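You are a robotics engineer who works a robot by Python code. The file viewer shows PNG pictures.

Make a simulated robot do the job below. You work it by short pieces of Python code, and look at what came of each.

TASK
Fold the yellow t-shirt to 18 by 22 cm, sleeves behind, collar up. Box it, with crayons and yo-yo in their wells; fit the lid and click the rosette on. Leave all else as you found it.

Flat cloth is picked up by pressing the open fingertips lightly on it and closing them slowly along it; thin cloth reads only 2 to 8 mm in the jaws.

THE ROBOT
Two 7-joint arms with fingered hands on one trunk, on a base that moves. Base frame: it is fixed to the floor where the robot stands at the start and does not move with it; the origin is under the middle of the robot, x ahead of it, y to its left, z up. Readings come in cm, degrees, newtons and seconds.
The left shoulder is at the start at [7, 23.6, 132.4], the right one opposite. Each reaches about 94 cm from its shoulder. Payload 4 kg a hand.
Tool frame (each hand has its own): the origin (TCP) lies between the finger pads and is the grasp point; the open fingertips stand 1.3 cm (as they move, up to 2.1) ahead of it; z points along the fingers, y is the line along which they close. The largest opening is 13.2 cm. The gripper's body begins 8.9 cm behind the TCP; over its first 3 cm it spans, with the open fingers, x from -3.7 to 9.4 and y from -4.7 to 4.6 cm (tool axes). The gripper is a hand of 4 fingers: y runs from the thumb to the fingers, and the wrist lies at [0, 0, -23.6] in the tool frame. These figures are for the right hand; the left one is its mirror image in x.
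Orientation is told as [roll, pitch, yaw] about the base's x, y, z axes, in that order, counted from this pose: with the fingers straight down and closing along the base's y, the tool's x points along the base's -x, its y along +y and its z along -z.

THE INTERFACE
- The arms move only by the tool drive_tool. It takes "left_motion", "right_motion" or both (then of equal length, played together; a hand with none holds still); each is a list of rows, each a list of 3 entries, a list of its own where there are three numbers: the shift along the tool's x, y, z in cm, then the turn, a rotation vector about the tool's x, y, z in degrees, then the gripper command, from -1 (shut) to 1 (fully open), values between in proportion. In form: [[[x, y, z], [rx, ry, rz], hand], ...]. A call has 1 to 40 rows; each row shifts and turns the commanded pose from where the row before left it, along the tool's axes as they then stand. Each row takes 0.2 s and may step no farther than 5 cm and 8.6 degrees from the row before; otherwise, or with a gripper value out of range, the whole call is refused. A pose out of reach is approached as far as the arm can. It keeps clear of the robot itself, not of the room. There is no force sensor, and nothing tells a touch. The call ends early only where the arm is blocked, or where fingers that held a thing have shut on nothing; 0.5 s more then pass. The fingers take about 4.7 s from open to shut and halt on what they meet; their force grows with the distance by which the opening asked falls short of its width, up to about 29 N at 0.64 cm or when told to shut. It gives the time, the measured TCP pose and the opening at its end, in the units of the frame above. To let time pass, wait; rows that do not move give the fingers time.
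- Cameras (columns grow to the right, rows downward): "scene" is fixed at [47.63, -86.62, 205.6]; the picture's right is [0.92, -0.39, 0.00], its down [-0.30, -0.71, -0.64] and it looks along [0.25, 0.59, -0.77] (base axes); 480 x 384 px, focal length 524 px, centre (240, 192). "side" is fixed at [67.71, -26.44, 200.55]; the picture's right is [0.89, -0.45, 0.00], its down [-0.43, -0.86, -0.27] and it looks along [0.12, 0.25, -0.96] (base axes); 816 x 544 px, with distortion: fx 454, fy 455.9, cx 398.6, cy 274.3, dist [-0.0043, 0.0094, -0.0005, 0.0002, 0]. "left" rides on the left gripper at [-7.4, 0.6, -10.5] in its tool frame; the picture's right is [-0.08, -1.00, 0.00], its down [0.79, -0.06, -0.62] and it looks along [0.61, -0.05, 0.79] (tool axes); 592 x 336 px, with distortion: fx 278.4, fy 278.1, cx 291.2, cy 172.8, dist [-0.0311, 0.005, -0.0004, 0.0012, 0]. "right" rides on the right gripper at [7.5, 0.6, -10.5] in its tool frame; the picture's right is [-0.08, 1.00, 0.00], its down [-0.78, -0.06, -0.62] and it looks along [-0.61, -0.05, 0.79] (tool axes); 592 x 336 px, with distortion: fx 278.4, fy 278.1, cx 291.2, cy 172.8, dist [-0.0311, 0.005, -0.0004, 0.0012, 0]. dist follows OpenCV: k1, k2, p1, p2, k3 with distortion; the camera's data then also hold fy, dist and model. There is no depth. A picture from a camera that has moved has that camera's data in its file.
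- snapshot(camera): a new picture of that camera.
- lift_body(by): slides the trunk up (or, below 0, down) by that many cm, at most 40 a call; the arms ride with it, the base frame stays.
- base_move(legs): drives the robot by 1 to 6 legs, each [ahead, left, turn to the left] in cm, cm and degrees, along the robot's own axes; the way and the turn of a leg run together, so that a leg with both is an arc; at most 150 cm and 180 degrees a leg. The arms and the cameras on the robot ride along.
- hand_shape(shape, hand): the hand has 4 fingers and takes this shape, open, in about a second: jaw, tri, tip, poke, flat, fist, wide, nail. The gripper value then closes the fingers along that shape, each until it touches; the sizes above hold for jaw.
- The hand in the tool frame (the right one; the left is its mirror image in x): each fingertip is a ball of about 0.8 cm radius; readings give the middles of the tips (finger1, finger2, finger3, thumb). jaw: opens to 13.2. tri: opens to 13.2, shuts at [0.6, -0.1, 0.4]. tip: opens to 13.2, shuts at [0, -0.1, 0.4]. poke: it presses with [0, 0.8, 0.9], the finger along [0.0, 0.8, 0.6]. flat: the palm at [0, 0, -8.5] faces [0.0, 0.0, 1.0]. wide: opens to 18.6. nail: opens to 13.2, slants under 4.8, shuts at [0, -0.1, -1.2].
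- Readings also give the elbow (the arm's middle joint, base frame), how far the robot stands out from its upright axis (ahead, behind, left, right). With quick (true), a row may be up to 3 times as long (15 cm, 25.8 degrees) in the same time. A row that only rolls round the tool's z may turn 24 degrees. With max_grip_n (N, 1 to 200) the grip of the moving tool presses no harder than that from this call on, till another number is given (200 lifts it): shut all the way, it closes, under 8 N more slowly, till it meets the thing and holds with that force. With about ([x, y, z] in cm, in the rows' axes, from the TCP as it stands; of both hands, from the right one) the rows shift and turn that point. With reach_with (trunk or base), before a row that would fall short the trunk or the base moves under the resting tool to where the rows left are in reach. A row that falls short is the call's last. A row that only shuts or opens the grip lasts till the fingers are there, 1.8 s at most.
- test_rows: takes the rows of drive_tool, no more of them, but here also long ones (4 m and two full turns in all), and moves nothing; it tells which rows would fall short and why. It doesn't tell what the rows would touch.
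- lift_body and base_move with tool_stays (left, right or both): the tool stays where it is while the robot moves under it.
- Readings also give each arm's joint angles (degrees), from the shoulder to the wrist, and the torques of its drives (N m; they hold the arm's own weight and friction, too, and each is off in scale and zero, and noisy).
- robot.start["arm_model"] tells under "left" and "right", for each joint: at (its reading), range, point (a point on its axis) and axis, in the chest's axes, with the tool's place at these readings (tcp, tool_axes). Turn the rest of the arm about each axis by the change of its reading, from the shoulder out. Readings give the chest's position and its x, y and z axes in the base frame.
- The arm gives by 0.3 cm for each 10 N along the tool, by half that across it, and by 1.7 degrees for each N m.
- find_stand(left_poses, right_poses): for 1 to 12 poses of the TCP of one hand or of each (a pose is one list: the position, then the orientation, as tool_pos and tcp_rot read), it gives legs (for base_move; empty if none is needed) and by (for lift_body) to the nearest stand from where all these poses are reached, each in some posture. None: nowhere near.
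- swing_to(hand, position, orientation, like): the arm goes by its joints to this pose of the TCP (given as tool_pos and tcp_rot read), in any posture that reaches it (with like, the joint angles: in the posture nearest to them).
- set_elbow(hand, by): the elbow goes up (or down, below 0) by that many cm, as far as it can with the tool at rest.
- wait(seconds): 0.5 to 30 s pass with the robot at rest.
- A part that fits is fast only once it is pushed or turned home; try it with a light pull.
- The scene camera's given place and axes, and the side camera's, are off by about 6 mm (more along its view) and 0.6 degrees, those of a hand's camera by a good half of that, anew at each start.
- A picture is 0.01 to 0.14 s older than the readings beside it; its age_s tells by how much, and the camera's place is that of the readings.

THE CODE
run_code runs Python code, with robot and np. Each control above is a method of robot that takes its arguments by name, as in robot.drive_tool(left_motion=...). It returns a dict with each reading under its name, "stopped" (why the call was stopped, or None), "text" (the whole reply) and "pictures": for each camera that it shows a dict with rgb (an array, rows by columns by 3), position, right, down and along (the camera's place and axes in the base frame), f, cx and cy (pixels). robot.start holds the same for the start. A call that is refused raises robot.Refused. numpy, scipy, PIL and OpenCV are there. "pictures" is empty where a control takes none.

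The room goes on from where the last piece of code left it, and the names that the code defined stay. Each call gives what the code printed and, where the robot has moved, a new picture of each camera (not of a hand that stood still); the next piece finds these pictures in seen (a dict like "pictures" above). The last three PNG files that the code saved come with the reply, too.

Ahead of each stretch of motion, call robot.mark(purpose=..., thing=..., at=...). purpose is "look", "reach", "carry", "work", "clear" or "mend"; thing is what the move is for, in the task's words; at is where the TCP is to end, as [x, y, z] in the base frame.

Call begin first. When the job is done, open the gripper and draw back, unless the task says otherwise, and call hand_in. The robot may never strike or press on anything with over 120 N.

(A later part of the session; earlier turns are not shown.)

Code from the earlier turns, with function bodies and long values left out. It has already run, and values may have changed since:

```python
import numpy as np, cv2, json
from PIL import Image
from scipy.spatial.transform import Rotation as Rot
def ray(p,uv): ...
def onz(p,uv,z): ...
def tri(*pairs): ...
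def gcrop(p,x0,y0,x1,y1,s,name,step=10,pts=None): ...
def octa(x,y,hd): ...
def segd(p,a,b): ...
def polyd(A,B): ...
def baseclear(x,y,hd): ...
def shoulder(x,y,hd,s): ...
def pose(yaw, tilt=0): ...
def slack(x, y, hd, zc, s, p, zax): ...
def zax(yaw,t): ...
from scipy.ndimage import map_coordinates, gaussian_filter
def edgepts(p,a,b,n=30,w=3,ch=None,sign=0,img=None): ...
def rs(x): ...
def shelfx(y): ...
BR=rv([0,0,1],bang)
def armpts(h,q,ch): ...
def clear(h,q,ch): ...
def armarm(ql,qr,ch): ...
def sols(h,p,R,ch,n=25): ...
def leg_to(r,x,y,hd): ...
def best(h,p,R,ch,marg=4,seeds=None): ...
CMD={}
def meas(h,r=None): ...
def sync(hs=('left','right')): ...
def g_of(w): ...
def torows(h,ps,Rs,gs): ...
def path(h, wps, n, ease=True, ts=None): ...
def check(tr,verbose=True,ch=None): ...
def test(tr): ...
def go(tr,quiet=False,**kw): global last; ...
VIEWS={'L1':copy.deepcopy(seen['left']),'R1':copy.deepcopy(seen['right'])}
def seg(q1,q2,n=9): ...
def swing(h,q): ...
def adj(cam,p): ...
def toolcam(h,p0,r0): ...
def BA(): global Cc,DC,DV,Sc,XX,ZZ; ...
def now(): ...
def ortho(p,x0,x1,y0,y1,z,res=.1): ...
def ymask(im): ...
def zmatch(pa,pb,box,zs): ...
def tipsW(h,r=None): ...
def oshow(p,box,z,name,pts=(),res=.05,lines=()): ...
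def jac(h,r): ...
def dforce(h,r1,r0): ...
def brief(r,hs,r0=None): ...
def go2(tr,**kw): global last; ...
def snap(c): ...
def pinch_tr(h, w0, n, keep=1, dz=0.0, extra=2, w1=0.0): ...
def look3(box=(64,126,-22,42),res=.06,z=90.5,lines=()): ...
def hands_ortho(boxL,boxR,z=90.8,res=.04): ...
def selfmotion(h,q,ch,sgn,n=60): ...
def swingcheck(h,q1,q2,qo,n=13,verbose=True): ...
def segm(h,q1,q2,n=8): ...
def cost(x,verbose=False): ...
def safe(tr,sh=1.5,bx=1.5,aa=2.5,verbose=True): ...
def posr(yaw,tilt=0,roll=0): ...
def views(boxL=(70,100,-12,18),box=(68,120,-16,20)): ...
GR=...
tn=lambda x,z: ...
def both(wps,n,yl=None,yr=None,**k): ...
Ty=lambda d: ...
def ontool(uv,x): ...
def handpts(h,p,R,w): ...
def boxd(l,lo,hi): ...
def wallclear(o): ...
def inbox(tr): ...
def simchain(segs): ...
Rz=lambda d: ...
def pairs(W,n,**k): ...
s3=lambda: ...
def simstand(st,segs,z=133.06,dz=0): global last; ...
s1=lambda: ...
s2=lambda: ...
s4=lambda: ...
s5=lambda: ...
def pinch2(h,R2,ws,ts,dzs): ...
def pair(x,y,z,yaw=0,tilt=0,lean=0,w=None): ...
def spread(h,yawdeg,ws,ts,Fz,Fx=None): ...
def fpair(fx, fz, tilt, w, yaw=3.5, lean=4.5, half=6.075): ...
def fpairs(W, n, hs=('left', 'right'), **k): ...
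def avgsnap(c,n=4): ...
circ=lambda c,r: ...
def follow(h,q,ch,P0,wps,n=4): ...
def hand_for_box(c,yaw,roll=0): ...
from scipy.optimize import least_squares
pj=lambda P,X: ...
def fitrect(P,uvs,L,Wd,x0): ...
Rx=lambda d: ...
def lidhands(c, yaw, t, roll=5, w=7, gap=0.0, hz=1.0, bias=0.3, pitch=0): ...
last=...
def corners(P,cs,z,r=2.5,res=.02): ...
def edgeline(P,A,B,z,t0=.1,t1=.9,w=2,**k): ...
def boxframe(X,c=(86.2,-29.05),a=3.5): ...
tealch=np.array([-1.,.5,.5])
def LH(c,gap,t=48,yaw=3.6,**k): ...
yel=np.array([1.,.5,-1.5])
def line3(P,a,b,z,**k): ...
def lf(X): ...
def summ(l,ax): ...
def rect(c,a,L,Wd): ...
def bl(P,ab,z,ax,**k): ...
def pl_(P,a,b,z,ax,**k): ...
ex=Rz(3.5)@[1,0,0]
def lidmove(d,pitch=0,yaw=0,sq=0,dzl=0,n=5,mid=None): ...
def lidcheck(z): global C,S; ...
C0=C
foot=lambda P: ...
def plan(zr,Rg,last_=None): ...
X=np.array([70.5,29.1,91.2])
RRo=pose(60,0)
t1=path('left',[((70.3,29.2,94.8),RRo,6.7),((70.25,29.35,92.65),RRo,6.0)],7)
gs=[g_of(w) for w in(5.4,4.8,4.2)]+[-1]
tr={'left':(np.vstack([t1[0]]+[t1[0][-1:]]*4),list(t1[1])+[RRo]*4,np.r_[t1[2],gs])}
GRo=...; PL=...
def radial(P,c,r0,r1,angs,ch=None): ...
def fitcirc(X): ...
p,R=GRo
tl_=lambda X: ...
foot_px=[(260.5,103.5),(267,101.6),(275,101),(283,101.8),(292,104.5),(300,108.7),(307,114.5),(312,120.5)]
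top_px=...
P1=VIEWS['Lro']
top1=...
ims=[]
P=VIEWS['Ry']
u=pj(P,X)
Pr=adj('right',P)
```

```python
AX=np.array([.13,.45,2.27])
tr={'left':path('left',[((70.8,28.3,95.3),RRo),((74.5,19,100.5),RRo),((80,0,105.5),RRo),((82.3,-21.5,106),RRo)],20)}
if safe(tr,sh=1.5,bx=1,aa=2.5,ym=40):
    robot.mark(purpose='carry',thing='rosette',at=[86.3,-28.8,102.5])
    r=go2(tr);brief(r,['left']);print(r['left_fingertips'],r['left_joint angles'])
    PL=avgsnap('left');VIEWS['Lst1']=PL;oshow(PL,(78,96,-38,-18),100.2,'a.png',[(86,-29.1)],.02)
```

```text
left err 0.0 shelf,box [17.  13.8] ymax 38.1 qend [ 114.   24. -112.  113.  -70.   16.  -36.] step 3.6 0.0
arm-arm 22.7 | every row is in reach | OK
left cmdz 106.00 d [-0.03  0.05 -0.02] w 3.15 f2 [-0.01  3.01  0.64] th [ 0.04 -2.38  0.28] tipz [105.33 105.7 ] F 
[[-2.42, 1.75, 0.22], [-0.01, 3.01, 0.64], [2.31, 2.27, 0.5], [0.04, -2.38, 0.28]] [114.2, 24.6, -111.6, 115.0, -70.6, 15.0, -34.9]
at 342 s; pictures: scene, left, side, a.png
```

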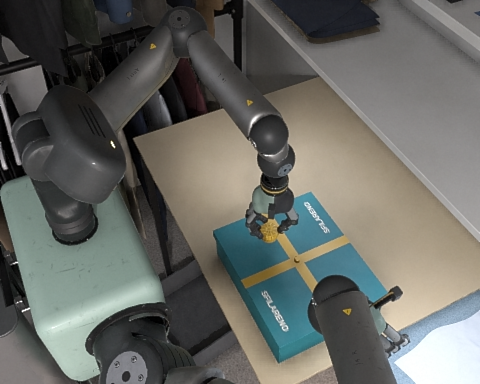

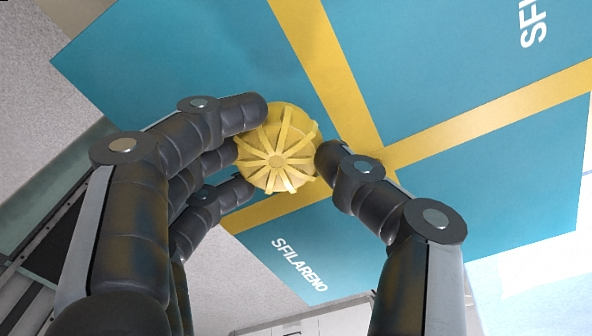

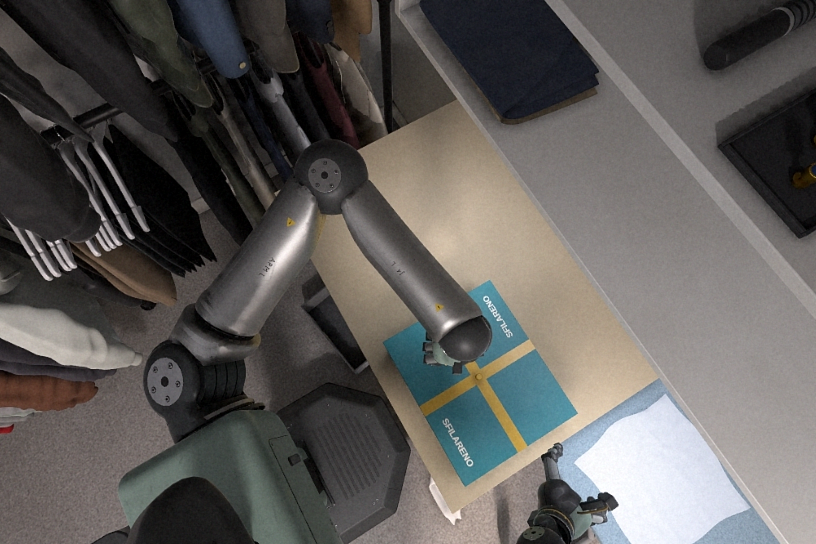

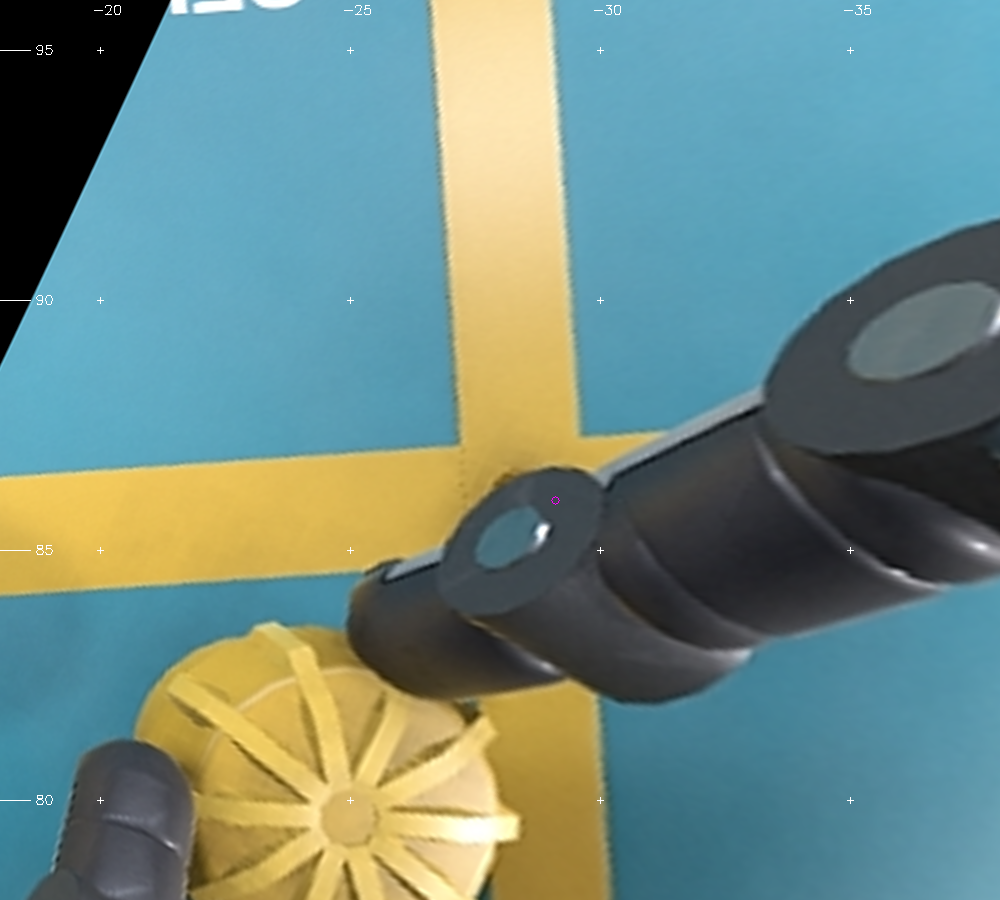

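```python
def lidfit(P,segs,x0,hw=17.05,hl=14.28,rw=1.205):
    # segs: (axis, value, from, to, channel) in the lid's frame
    x=np.array(x0,float)
    for it,w in enumerate((6,3)):
        Rl=Rot.from_euler('xyz',x[3:],degrees=True).as_matrix();obs=[]
        for ax,v,a,b,ch in segs:
            A=np.zeros(3);B=np.zeros(3);A[ax]=B[ax]=v;A[1-ax]=a;B[1-ax]=b
            obs.append((ax,v,[ray(P,u) for u in edgepts(P,pj(P,x[:3]+Rl@A),pj(P,x[:3]+Rl@B),n=14,w=w,ch=ch)]))
        def res(x,det=False):
            Rl=Rot.from_euler('xyz',x[3:],degrees=True).as_matrix();o=[]
            for ax,v,rs in obs:
                e=[]
                for O,d in rs:
                    O=Rl.T@(O-x[:3]);d=Rl.T@d;e.append((O-d*O[2]/d[2])[ax]-v)
                o.append(e)
            if det: return [round(float(np.median(e)),2) for e in o]
            return np.r_[np.concatenate(o),x[3:5]*.08]
        x=least_squares(res,x,loss='soft_l1',f_scale=.04).x
    return x,res(x,True)
rw=1.205
segs=[(0,rw,2,12,yel),(0,-rw,4.5,12,yel),(1,rw,2,12,yel),(1,-rw,2,12,yel),(1,rw,-13.5,-10.5,yel),(1,-rw,-13.5,-10,yel),(1,17.05,-13.8,-11.5,tealch),(1,-17.05,-13,-8,tealch),(1,-17.05,6,13,tealch),(0,14.28,-16,-10,tealch),(0,-14.28,-16,-3,tealch),(0,-14.28,13.5,16.5,tealch)]
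x,rs=lidfit(PL,segs,[86,-28.47,100.2,0,0,3.5]);print(x.round(2),rs);XL1=x
gcrop(PL,215,70,375,230,6,'a.png')
```

```text
[ 86.01 -28.75  99.85  -0.26   0.08   3.86] [-0.02, -0.03, 0.01, -0.04, 0.01, -0.02, 0.04, -0.01, 0.01, -0.0, 0.02, 0.02]
at 342 s; pictures: a.png
```

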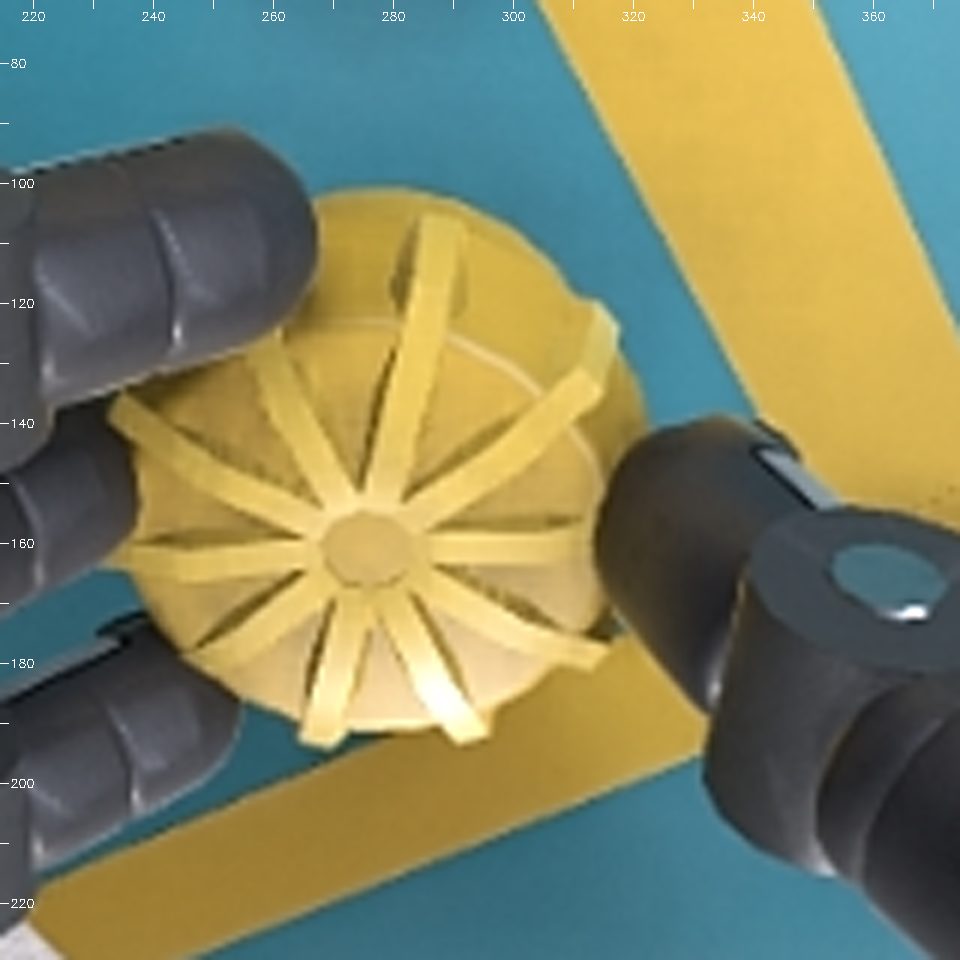

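```python
AX=np.array([.11,.40,2.22])
pt=np.array([86.01,-28.75,101.65])-RRo@AX
tr={'left':path('left',[(pt+[-.6,1.3,.9],RRo),(pt,RRo)],7)}
if safe(tr,sh=1.5,bx=1,aa=2.5,ym=40):
    r=go2(tr);brief(r,['left']);print(r['left_fingertips'],r['left_tcp_rot'])
    PL=avgsnap('left');VIEWS['Lst2']=PL;p,R=meas('left');print('foot',p+R@AX)
    im=PL['rgb'].copy();Rl=Rz(3.7)
    for ax,v in((0,rw),(0,-rw),(1,rw),(1,-rw),(0,14.28),(0,-14.28),(1,17.05),(1,-17.05)):
        for t in range(-16,17,2):
            A=np.zeros(3);A[ax]=v;A[1-ax]=t;u=pj(PL,XL1[:3]+Rl@A)
            if 0<u[0]<592 and 0<u[1]<336 and abs(A[0])<14.3: cv2.circle(im,(int(round(u[0])),int(round(u[1]))),1,(255,0,255),-1)
    Image.fromarray(im).resize((1480,840),Image.LANCZOS).save('a.png')
```

```text
left err 0.0 shelf,box [13.6 11.7] ymax 8.7 qend [ 110.   10. -112.   98.  -69.   17.  -37.] step 1.5 0.0
arm-arm 15.8 | every row is in reach | OK
left cmdz 103.87 d [-0.    0.13  0.06] w 3.15 f2 [-0.01  3.01  0.64] th [ 0.04 -2.38  0.28] tipz [103.29 103.65] F 
[[-2.42, 1.75, 0.22], [-0.01, 3.01, 0.64], [2.31, 2.27, 0.5], [0.04, -2.38, 0.28]] [0.0, -0.1, 59.9]
foot [ 86.01 -28.61 101.71]
at 344 s; pictures: scene, left, side, a.png
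```

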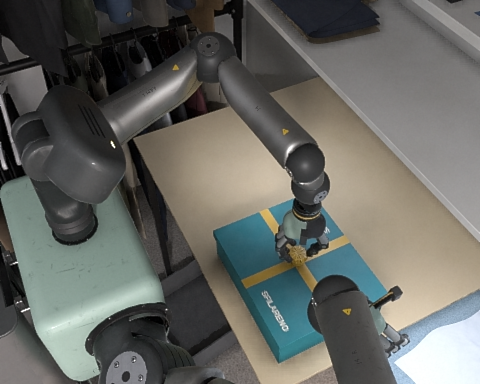

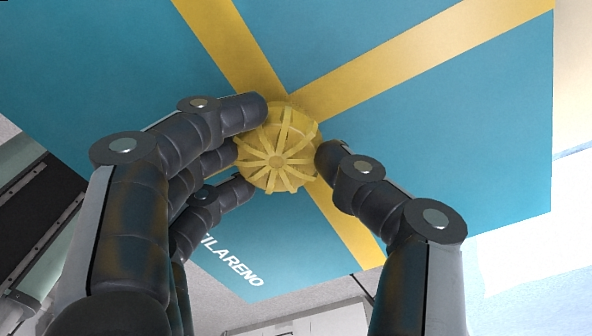

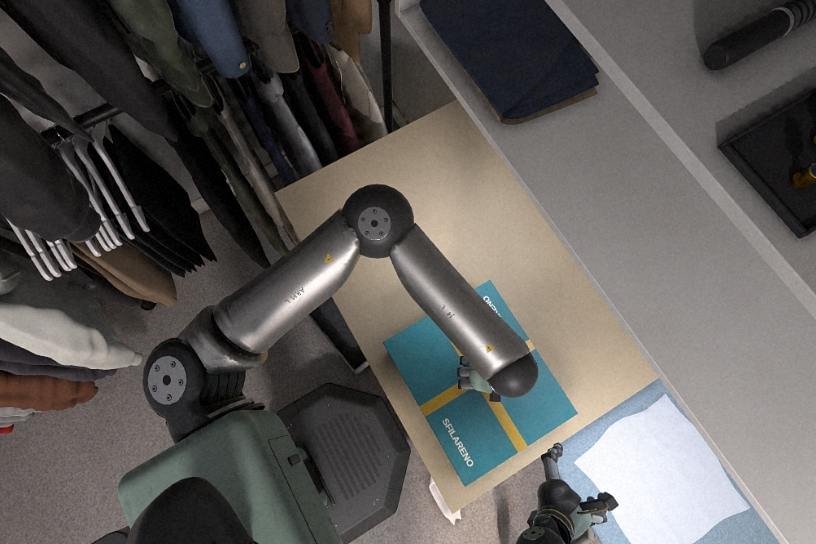

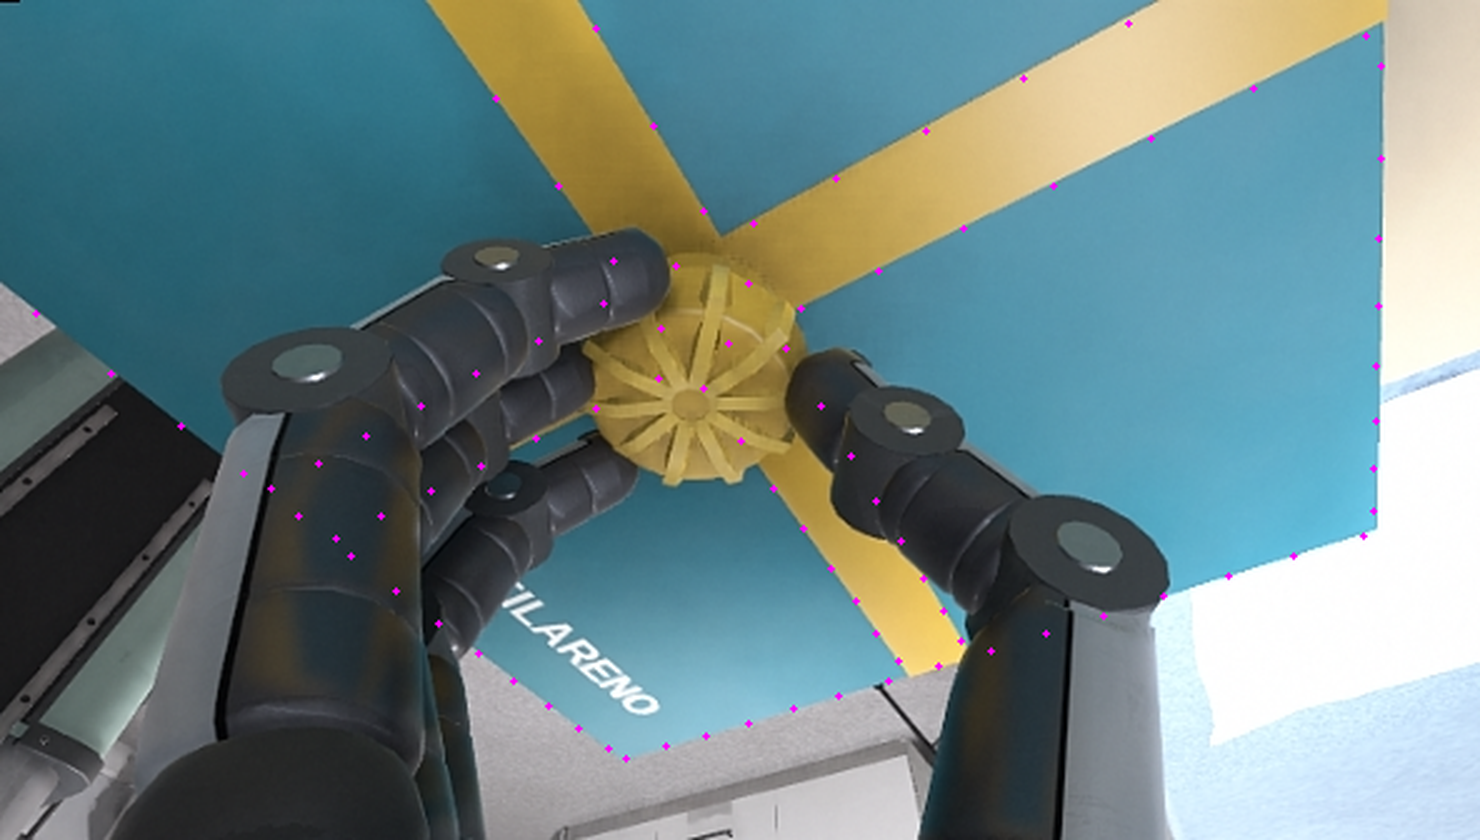

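```python
segs2=[(0,rw,1.8,6,yel),(0,-rw,3.8,7.5,yel),(1,rw,1.8,10,yel),(1,-rw,2.5,13,yel),(0,-rw,-16,-6.5,yel),(1,-17.05,-13,-4,tealch),(1,-17.05,8,13,tealch),(0,14.28,-16,-3,tealch),(0,-14.28,-16,-9.5,tealch),(0,-14.28,3.5,8,tealch)]
for hw,hl in((17.05,14.28),):
    x,rs=lidfit(PL,segs2,XL1);print(x.round(2),rs)
XL2=x;print('foot',p+R@AX)
```

```text
[ 86.02 -28.69  99.81  -0.27  -0.04   3.92] [0.01, -0.01, 0.01, -0.02, -0.02, -0.01, 0.02, 0.01, 0.0, 0.01]
foot [ 86.01 -28.61 101.71]
at 344 s; pictures: none, as the robot has not moved
```

```python
r0=last;p0=CMD['left'][0].copy()
tr={'left':path('left',[(p0+[0,-.08,-.4],RRo),(p0+[0,-.08,-1.35],RRo)],7)}
robot.mark(purpose='work',thing='rosette',at=[86.4,-28.9,101.9])
r=go2(tr);brief(r,['left'],r0);print(r['left_fingertips'],r['left_tcp_rot']);p,R=meas('left');print('foot',p+R@AX)
PL=avgsnap('left');gcrop(PL,215,70,375,230,6,'a.png')
```

```text
left cmdz 102.52 d [-0.02  0.03  0.26] w 3.22 f2 [0.   3.03 0.48] th [ 0.08 -2.4   0.29] tipz [102.29 102.49] F [ 1. -2.  3.]
[[-2.42, 1.75, 0.22], [0.0, 3.03, 0.48], [2.34, 2.11, 0.35], [0.08, -2.4, 0.29]] [-0.1, -0.1, 59.9]
foot [ 85.99 -28.79 100.56]
at 345 s; pictures: scene, left, side, a.png
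```

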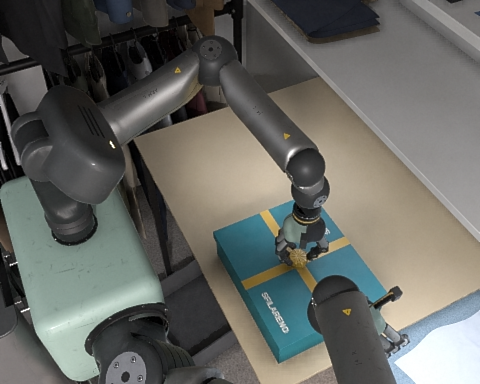

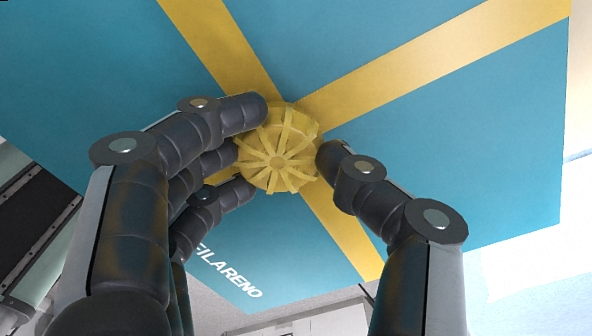

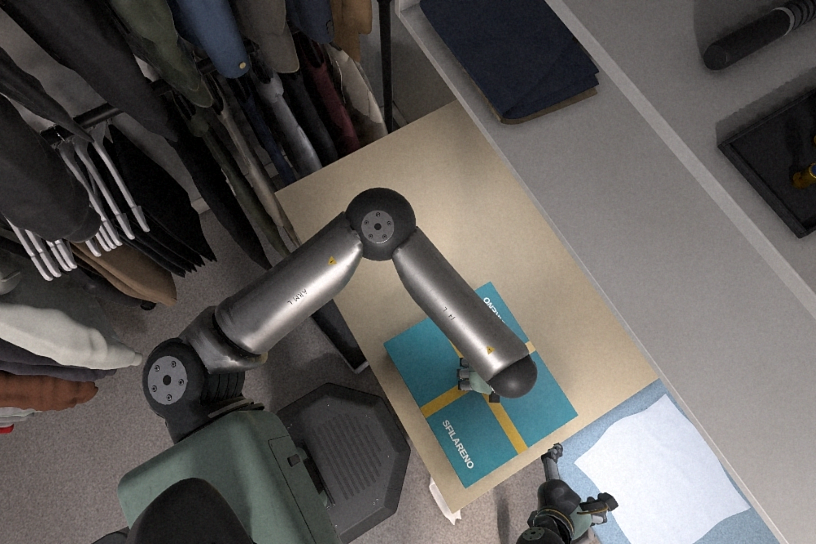

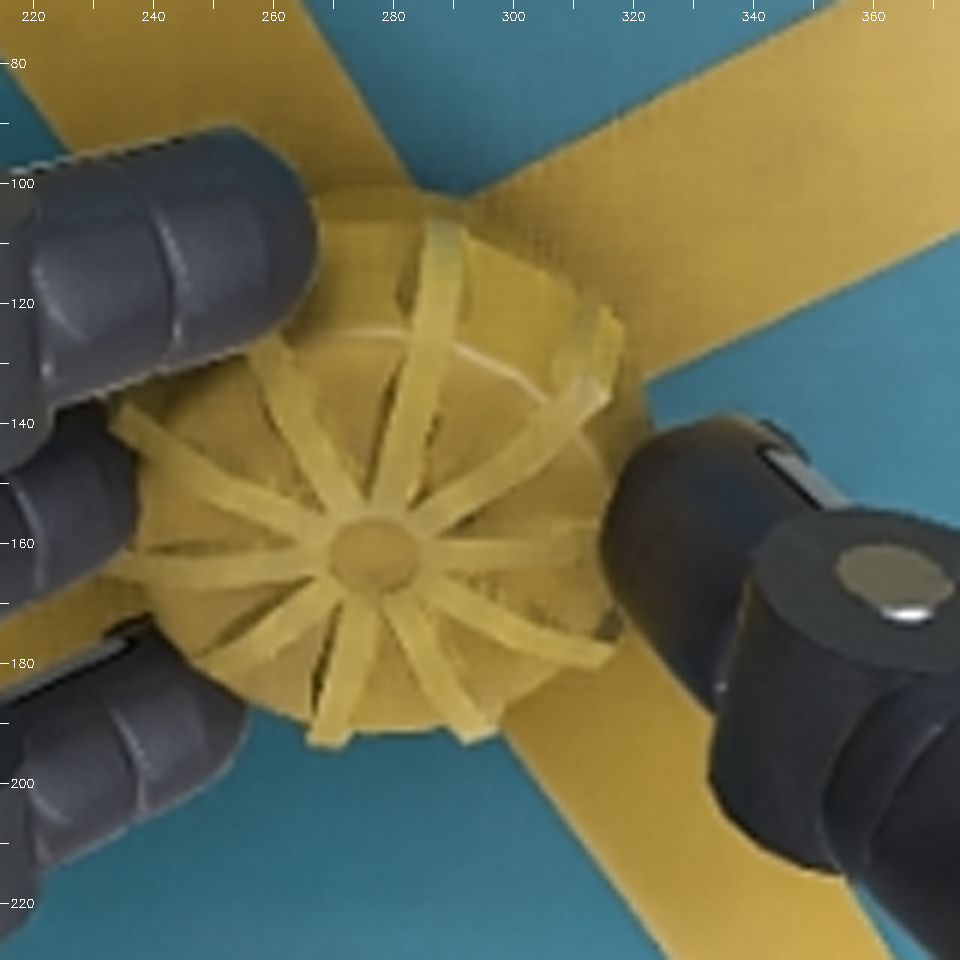

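```python
P=VIEWS['Llid'];zb=92.44
b=onz(P,(513.5,208.2),zb)
print('cross',np.mean([onz(P,u,zb) for u in((494.2,188),(529.7,190.3),(533.6,229.7),(497.2,228.3))],0))
print([(h_,onz(P,(531.3,209.6),zb+h_).round(2)) for h_ in(.8,.9,1.0,1.1,1.2)])
print('dia',np.linalg.norm(onz(P,(512,197.5),zb)-onz(P,(514.5,220.3),zb)),np.linalg.norm(onz(P,(530,198.2),zb+1)-onz(P,(531.5,221),zb+1)))
x,rs=lidfit(PL,segs2,XL2);print(x.round(2),rs,'foot',p+R@AX)
```

```text
cross [122.6  -30.28  92.44]
[(0.8, array([122.56, -30.64,  93.24])), (0.9, array([122.54, -30.54,  93.34])), (1.0, array([122.53, -30.43,  93.44])), (1.1, array([122.51, -30.33,  93.54])), (1.2, array([122.5 , -30.23,  93.64]))]
dia 1.3808364854247683 1.3057955996550783
[ 85.9  -29.01  99.8   -0.26  -0.05   3.92] [0.01, -0.01, 0.01, -0.02, -0.02, -0.01, 0.01, 0.01, 0.0, 0.01] foot [ 85.99 -28.79 100.56]
at 345 s; pictures: none, as the robot has not moved
```

```python
p0=CMD['left'][0].copy()
tr={'left':path('left',[(p0+[.07,.2,-.1],RRo),(p0+[.09,.24,-.85],RRo)],7,ts=[.35,1])}
r=go2(tr);brief(r,['left'],r0);print(r['left_fingertips'],r['left_tcp_rot']);p,R=meas('left');AX=np.array([.35,.38,2.2]);print('foot',p+R@AX)
PL=avgsnap('left');gcrop(PL,215,70,375,230,6,'a.png');x,rs=lidfit(PL,segs2,[85.95,-28.85,99.8,0,0,3.9]);print(x.round(2),rs)
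```

```text
left cmdz 101.67 d [-0.02 -0.19  0.89] w 3.33 f2 [0.   3.03 0.48] th [ 0.   -2.26  0.3 ] tipz [102.06 102.27] F [-1. -4. 18.]
[[-2.42, 1.75, 0.22], [0.0, 3.03, 0.48], [2.34, 2.11, 0.35], [0.0, -2.26, 0.3]] [-0.3, 0.1, 59.8]
foot [ 85.98 -29.   100.36]
[ 85.92 -29.01  99.8   -0.25  -0.04   3.9 ] [0.01, -0.01, 0.01, -0.02, -0.02, -0.01, 0.02, 0.01, 0.0, 0.01]
at 347 s; pictures: scene, side, a.png
```

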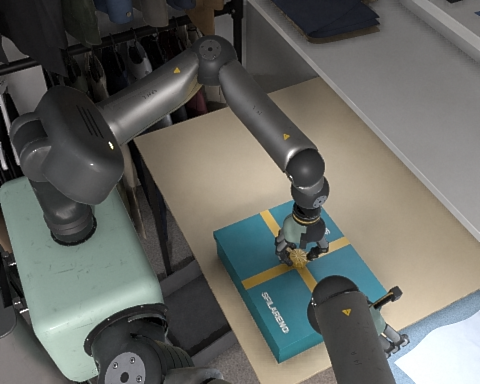

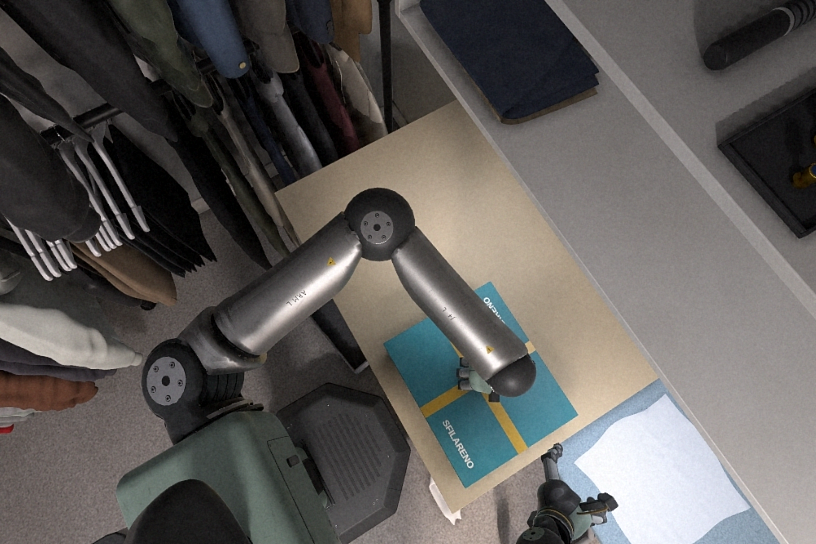

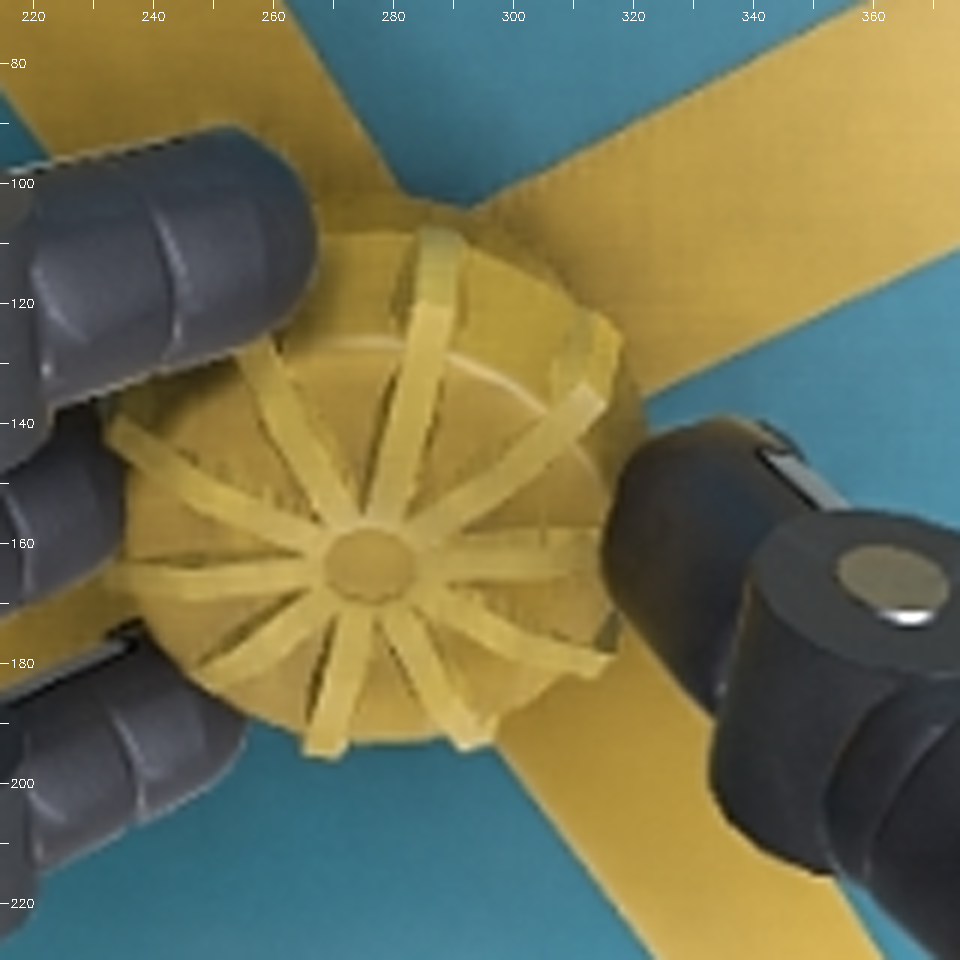

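```python
def footgap(P,x,fp,bp):
    for z in(0,.2,.4,.6,.8): print('gap',z,'radius',np.round([np.linalg.norm(onz(P,u,x[2]+z)[:2]-x[:2]) for u in fp],2))
    o,v=ray(P,bp);t=np.dot(x[:2]-o[:2],v[:2])/np.dot(v[:2],v[:2]);q=o+v*t;print('button height',(q[2]-x[2]).round(2),'off',(q[:2]-x[:2]).round(2))
g=PL['rgb'].astype(float).sum(2);im=np.clip((cv2.resize(g[90:170,240:335],None,fx=11,fy=11,interpolation=cv2.INTER_CUBIC)-200)*1.3,0,255).astype(np.uint8);Image.fromarray(im).save('a.png')
footgap(PL,x,[(283,102.5),(292,104.3),(321.5,133)],(276,163.8))
print(onz(VIEWS['Lro2'],(275,162.3),92.55),onz(VIEWS['Lro2'],(275,101),90.1))
# table height by the left camera at the rosette: table corner seen in both views
print(tri((VIEWS['Lro'],(89,39.5)),(VIEWS['Lro2'],(56,65))))
```

```text
gap 0 radius [2.   2.03 2.42]
gap 0.2 radius [2.09 2.11 2.4 ]
gap 0.4 radius [2.18 2.2  2.39]
gap 0.6 radius [2.27 2.28 2.39]
gap 0.8 radius [2.36 2.37 2.39]
button height 2.65 off [-0.02  0.01]
[69.71 29.37 92.55] [70.57 31.26 90.1 ]
(array([61.98, 37.46, 90.07]), [0.05, 0.05])
at 347 s; pictures: a.png
```

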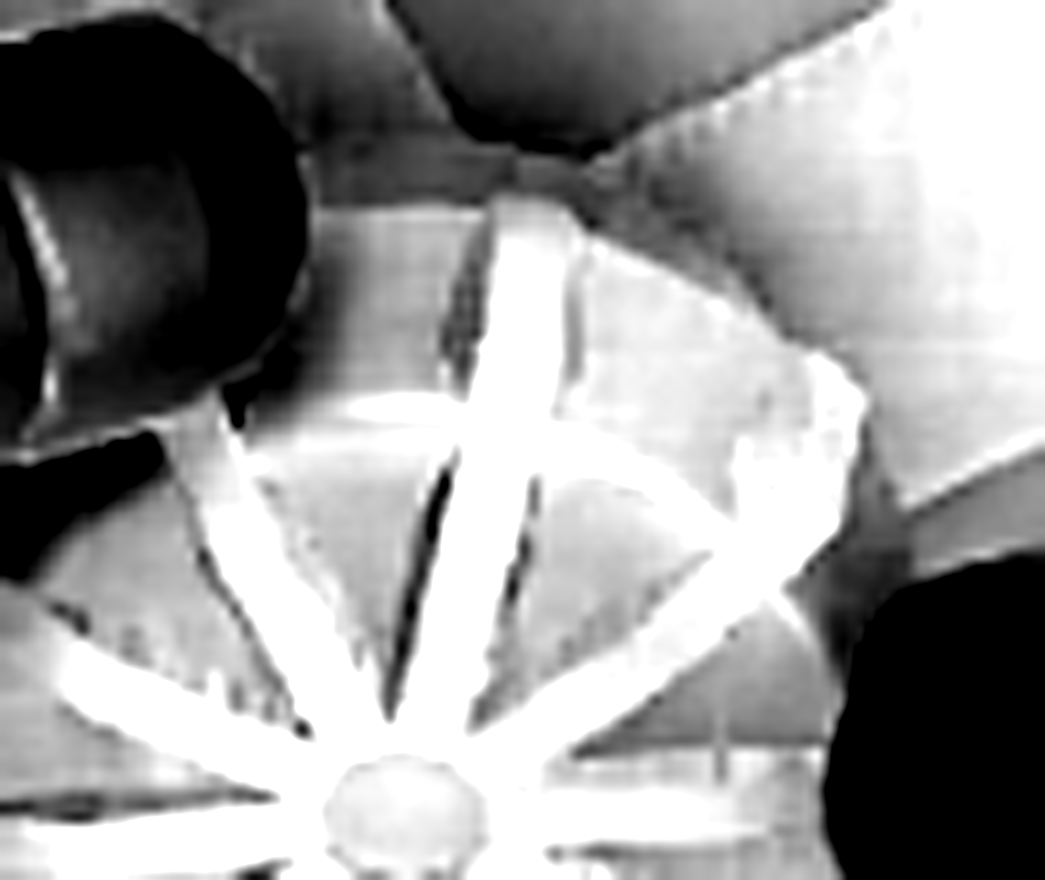

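```python
p0=CMD['left'][0].copy()
tr={'left':path('left',[(p0+[0,-.1,-.55],RRo)],4)}
r=go2(tr);brief(r,['left'],r0);PL=avgsnap('left');x,rs=lidfit(PL,segs2,x);print(x.round(2),rs)
g0=PL['rgb'][70:230,215:375].copy()
if not r['stopped']:
    tr={'left':path('left',[(p0+[0,-.1,1.0],RRo),(p0+[0,-.1,1.65],RRo)],8,ts=[.55,1])}
    r=go2(tr);brief(r,['left'],r0);print(r['left_fingertips']);PL=avgsnap('left');x2,rs=lidfit(PL,segs2,x+[0,0,.25,0,0,0]);print(x2.round(2),rs)
    Image.fromarray(cv2.resize(np.hstack([g0,PL['rgb'][70:230,215:375]]),None,fx=5,fy=5,interpolation=cv2.INTER_CUBIC)).save('a.png')
```

```text
left cmdz 101.12 d [ 0.04 -0.11  1.36] w 3.4 f2 [-0.02  3.12  0.48] th [-0.01 -2.29  0.26] tipz [101.99 102.23] F [ 0. -3. 30.]
[ 85.93 -28.99  99.83  -0.24  -0.04   3.9 ] [0.01, -0.01, 0.01, -0.02, -0.02, -0.01, 0.02, 0.01, 0.0, 0.01]
left cmdz 103.32 d [-0.    0.05  0.01] w 3.29 f2 [-0.05  3.09  0.43] th [-0.04 -2.23  0.31] tipz [102.89 103.02] F [ 2. -3. -5.]
[[-2.33, 1.92, 0.26], [-0.05, 3.09, 0.43], [2.26, 2.28, 0.51], [-0.04, -2.23, 0.31]]
[ 85.83 -28.94 100.28  -1.83  -0.3    3.94] [0.03, -0.01, 0.03, -0.03, -0.01, -0.0, 0.0, -0.0, 0.01, -0.01]
at 350 s; pictures: scene, left, side, a.png
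```

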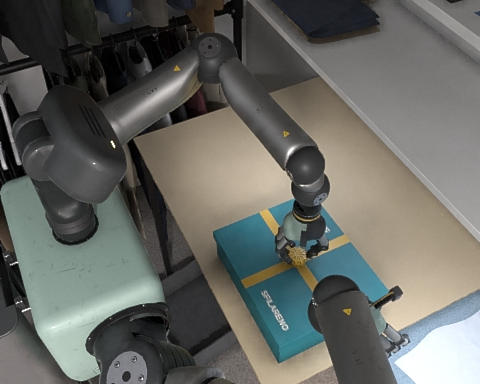

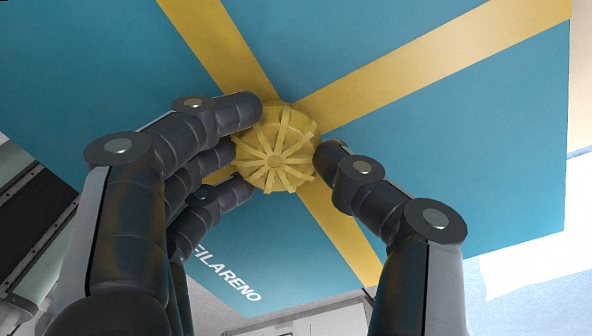

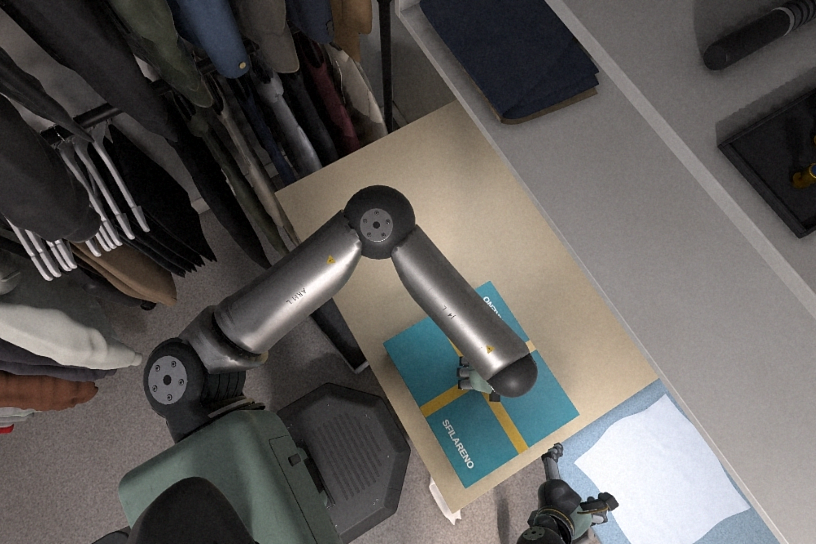

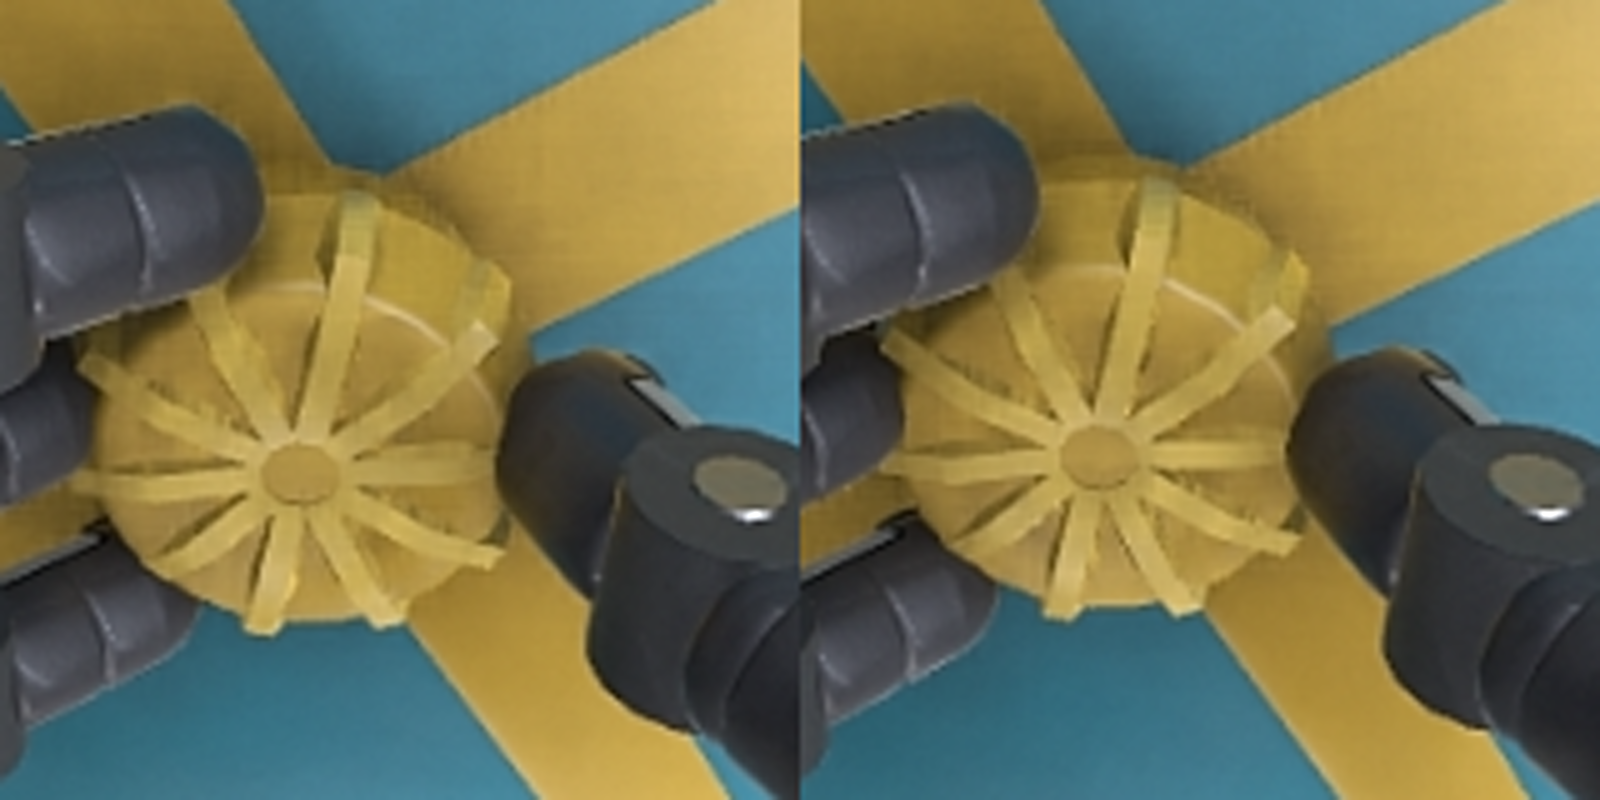

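```python
p0=CMD['left'][0].copy()
tr={'left':path('left',[(p0+[.13,.15,-.3],RRo),(p0+[.13,.15,-1.6],RRo)],7,ts=[.4,1])}
r=go2(tr);brief(r,['left'],r0);PL=avgsnap('left');x3,rs=lidfit(PL,segs2,x);print(x3.round(2),rs)
S=avgsnap('side',6);C=avgsnap('scene',6)
print('lid right',bl(S,((-12,-17),(12,-17)),99.7,1,w=3,ch=tealch),'back',bl(S,((14.1,-15),(14.1,-3)),99.7,0,w=3,ch=tealch),'| box foot (scene) right',bl(C,((-12,-16.6),(-4,-16.6)),89.9,1,w=3,ch=tealch),'front',bl(C,((-13.7,14),(-13.7,-14)),89.9,0,w=3,ch=tealch))
print('before: box foot front',bl(C0,((-13.7,14),(-13.7,-2)),89.9,0,w=3,ch=tealch))
```

```text
left cmdz 101.72 d [-0.01 -0.03  0.87] w 3.33 f2 [-0.05  3.09  0.43] th [ 0.02 -2.16  0.22] tipz [102.15 102.37] F [-1. -2. 20.]
[ 86.01 -28.72  99.82  -0.25  -0.01   3.94] [0.01, -0.01, 0.01, -0.02, -0.02, -0.01, 0.02, 0.01, 0.0, 0.01]
lid right (-17.0, 0.12) back (14.01, -0.01) | box foot (scene) right (-16.7, 0.47) front (-14.11, -0.1)
before: box foot front (-13.96, 0.43)
at 352 s; pictures: scene, left, side
```

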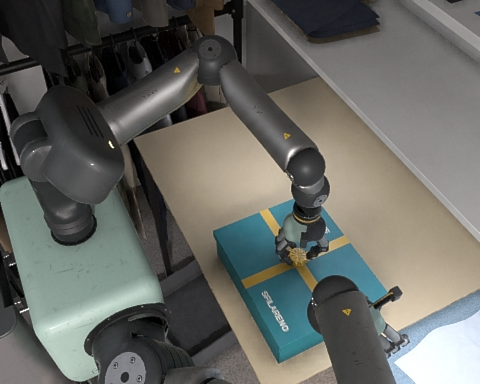

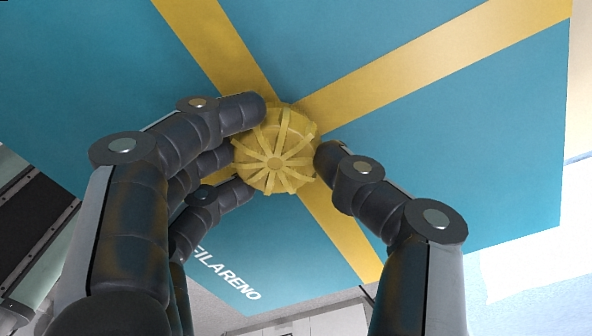

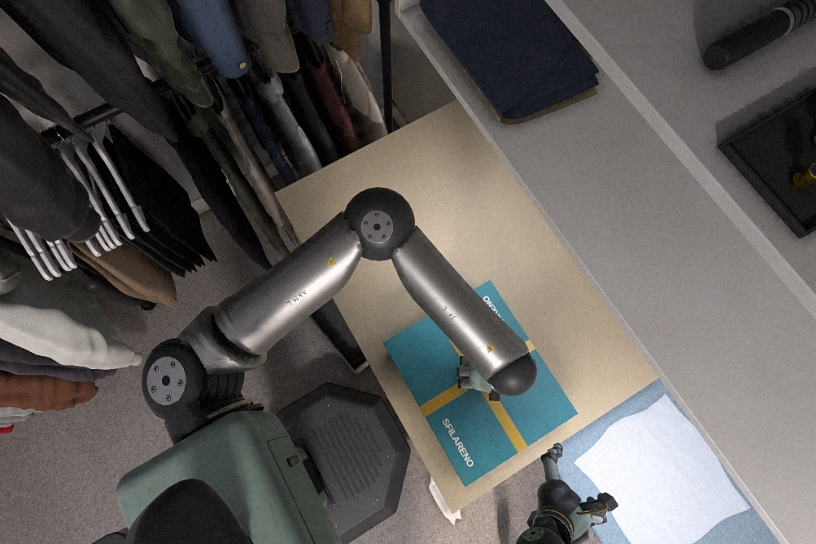

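```python
p0=CMD['left'][0].copy();Rp=Rz(3.5)@Ty(27)@pose(90,0);wp=10.
def tcp_for(F): return np.array(F)-Rp@[0,wp/2+.8,.5]
wall=np.array([86.2,-29.05,0])+Rz(3.5)@[-13.9,5.9,0]   # outer face of the front wall
dirp=np.array([np.cos(np.radians(-25)),np.sin(np.radians(-25)),0])
Fc=wall-.8*ex+[0,0,96.3];print(Fc,tcp_for(Fc),tcp_for(Fc)+Rp@[0,-6,.4])
t0=(np.array([p0+[0,0,.45],p0+[0,0,.85],p0+[0,0,.85],p0+[0,0,.9]]),[RRo]*4,np.array([g_of(w) for w in(4.2,5.0,5.8,6.4)]))
c0=dict(CMD);g0=dict(GR);CMD['left']=(t0[0][-1],RRo);GR['left']=t0[2][-1]
t1=path('left',[(p0+[-.3,.2,4.3],pose(63,0),7.2),((78,-24,106),Rz(3.5)@Ty(16)@pose(80,0),9),(tcp_for(Fc-2*dirp+[0,0,3.2]),Rp,wp),(tcp_for(Fc-1.1*dirp),Rp,wp)],15)
CMD.update(c0);GR.update(g0)
tr={'left':(np.vstack([t0[0],t1[0]]),t0[1]+t1[1],np.r_[t0[2],t1[2]])}
# clearance of the hand from the closed box and the rosette
def closedclear(o):
    l=(o[:,:3]-[86.05,-28.9,99.85])@BR
    d=np.minimum(boxd(l,[-14.3,-17.05,-2.1],[14.3,17.05,0]),boxd(l,[-13.8,-16.6,-10],[13.8,16.6,0]))-o[:,3]
    ro=np.hypot(np.maximum(np.hypot(l[:,0],l[:,1])-2.4,0),np.maximum(l[:,2]-2.6,0))-o[:,3]
    return round(d.min(),1),round(ro.min(),1)
print([closedclear(handpts('left',p,R,(g+1)*6.6)) for p,R,g in zip(*tr['left'])][3:])
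o=handpts('left',tcp_for(Fc),Rp,wp);print('at contact',closedclear(o),closedclear(o[o[:,2]>97.2]))
ok=safe(tr,sh=1.5,bx=1,aa=2.5)
```

```text
[ 71.17 -24.06  96.3 ] [ 76.1  -23.76  99.38] [ 81.62 -23.42 101.75]
[(np.float64(1.5), np.float64(0.5)), (np.float64(2.9), np.float64(1.0)), (np.float64(4.4), np.float64(2.4)), (np.float64(4.9), np.float64(3.0)), (np.float64(4.8), np.float64(2.8)), (np.float64(4.6), np.float64(2.7)), (np.float64(4.3), np.float64(2.9)), (np.float64(3.9), np.float64(3.2)), (np.float64(3.6), np.float64(3.9)), (np.float64(3.2), np.float64(4.8)), (np.float64(2.2), np.float64(5.5)), (np.float64(1.3), np.float64(6.1)), (np.float64(1.2), np.float64(6.3)), (np.float64(1.2), np.float64(5.9)), (np.float64(0.9), np.float64(5.3)), (np.float64(0.9), np.float64(4.9))]
at contact (np.float64(-0.0), np.float64(3.8)) (np.float64(0.4), np.float64(3.8))
left err 0.7 shelf,box [13.4  6.2] ymax 7.4 qend [ 104.   10. -116.  140.  -82.  -29.   40.] step 2.1 5.5
arm-arm 16.1 | left hand would fall short: row 16 (row 16: joint 4, 5 at its end (1 is at the shoulder); short by 0.7 cm and 2.0 degrees; another posture of the arm reaches the last pose; with reach_with the robot looks for a place from which the rows are in reach)
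left fingertips at the last pose, as now bent (base frame): [[73.6, -21.0, 98.4], [72.5, -23.3, 97.5], [73.4, -25.6, 98.0], [77.1, -23.1, 100.2]] | NOT OK
at 352 s; pictures: scene, side
```

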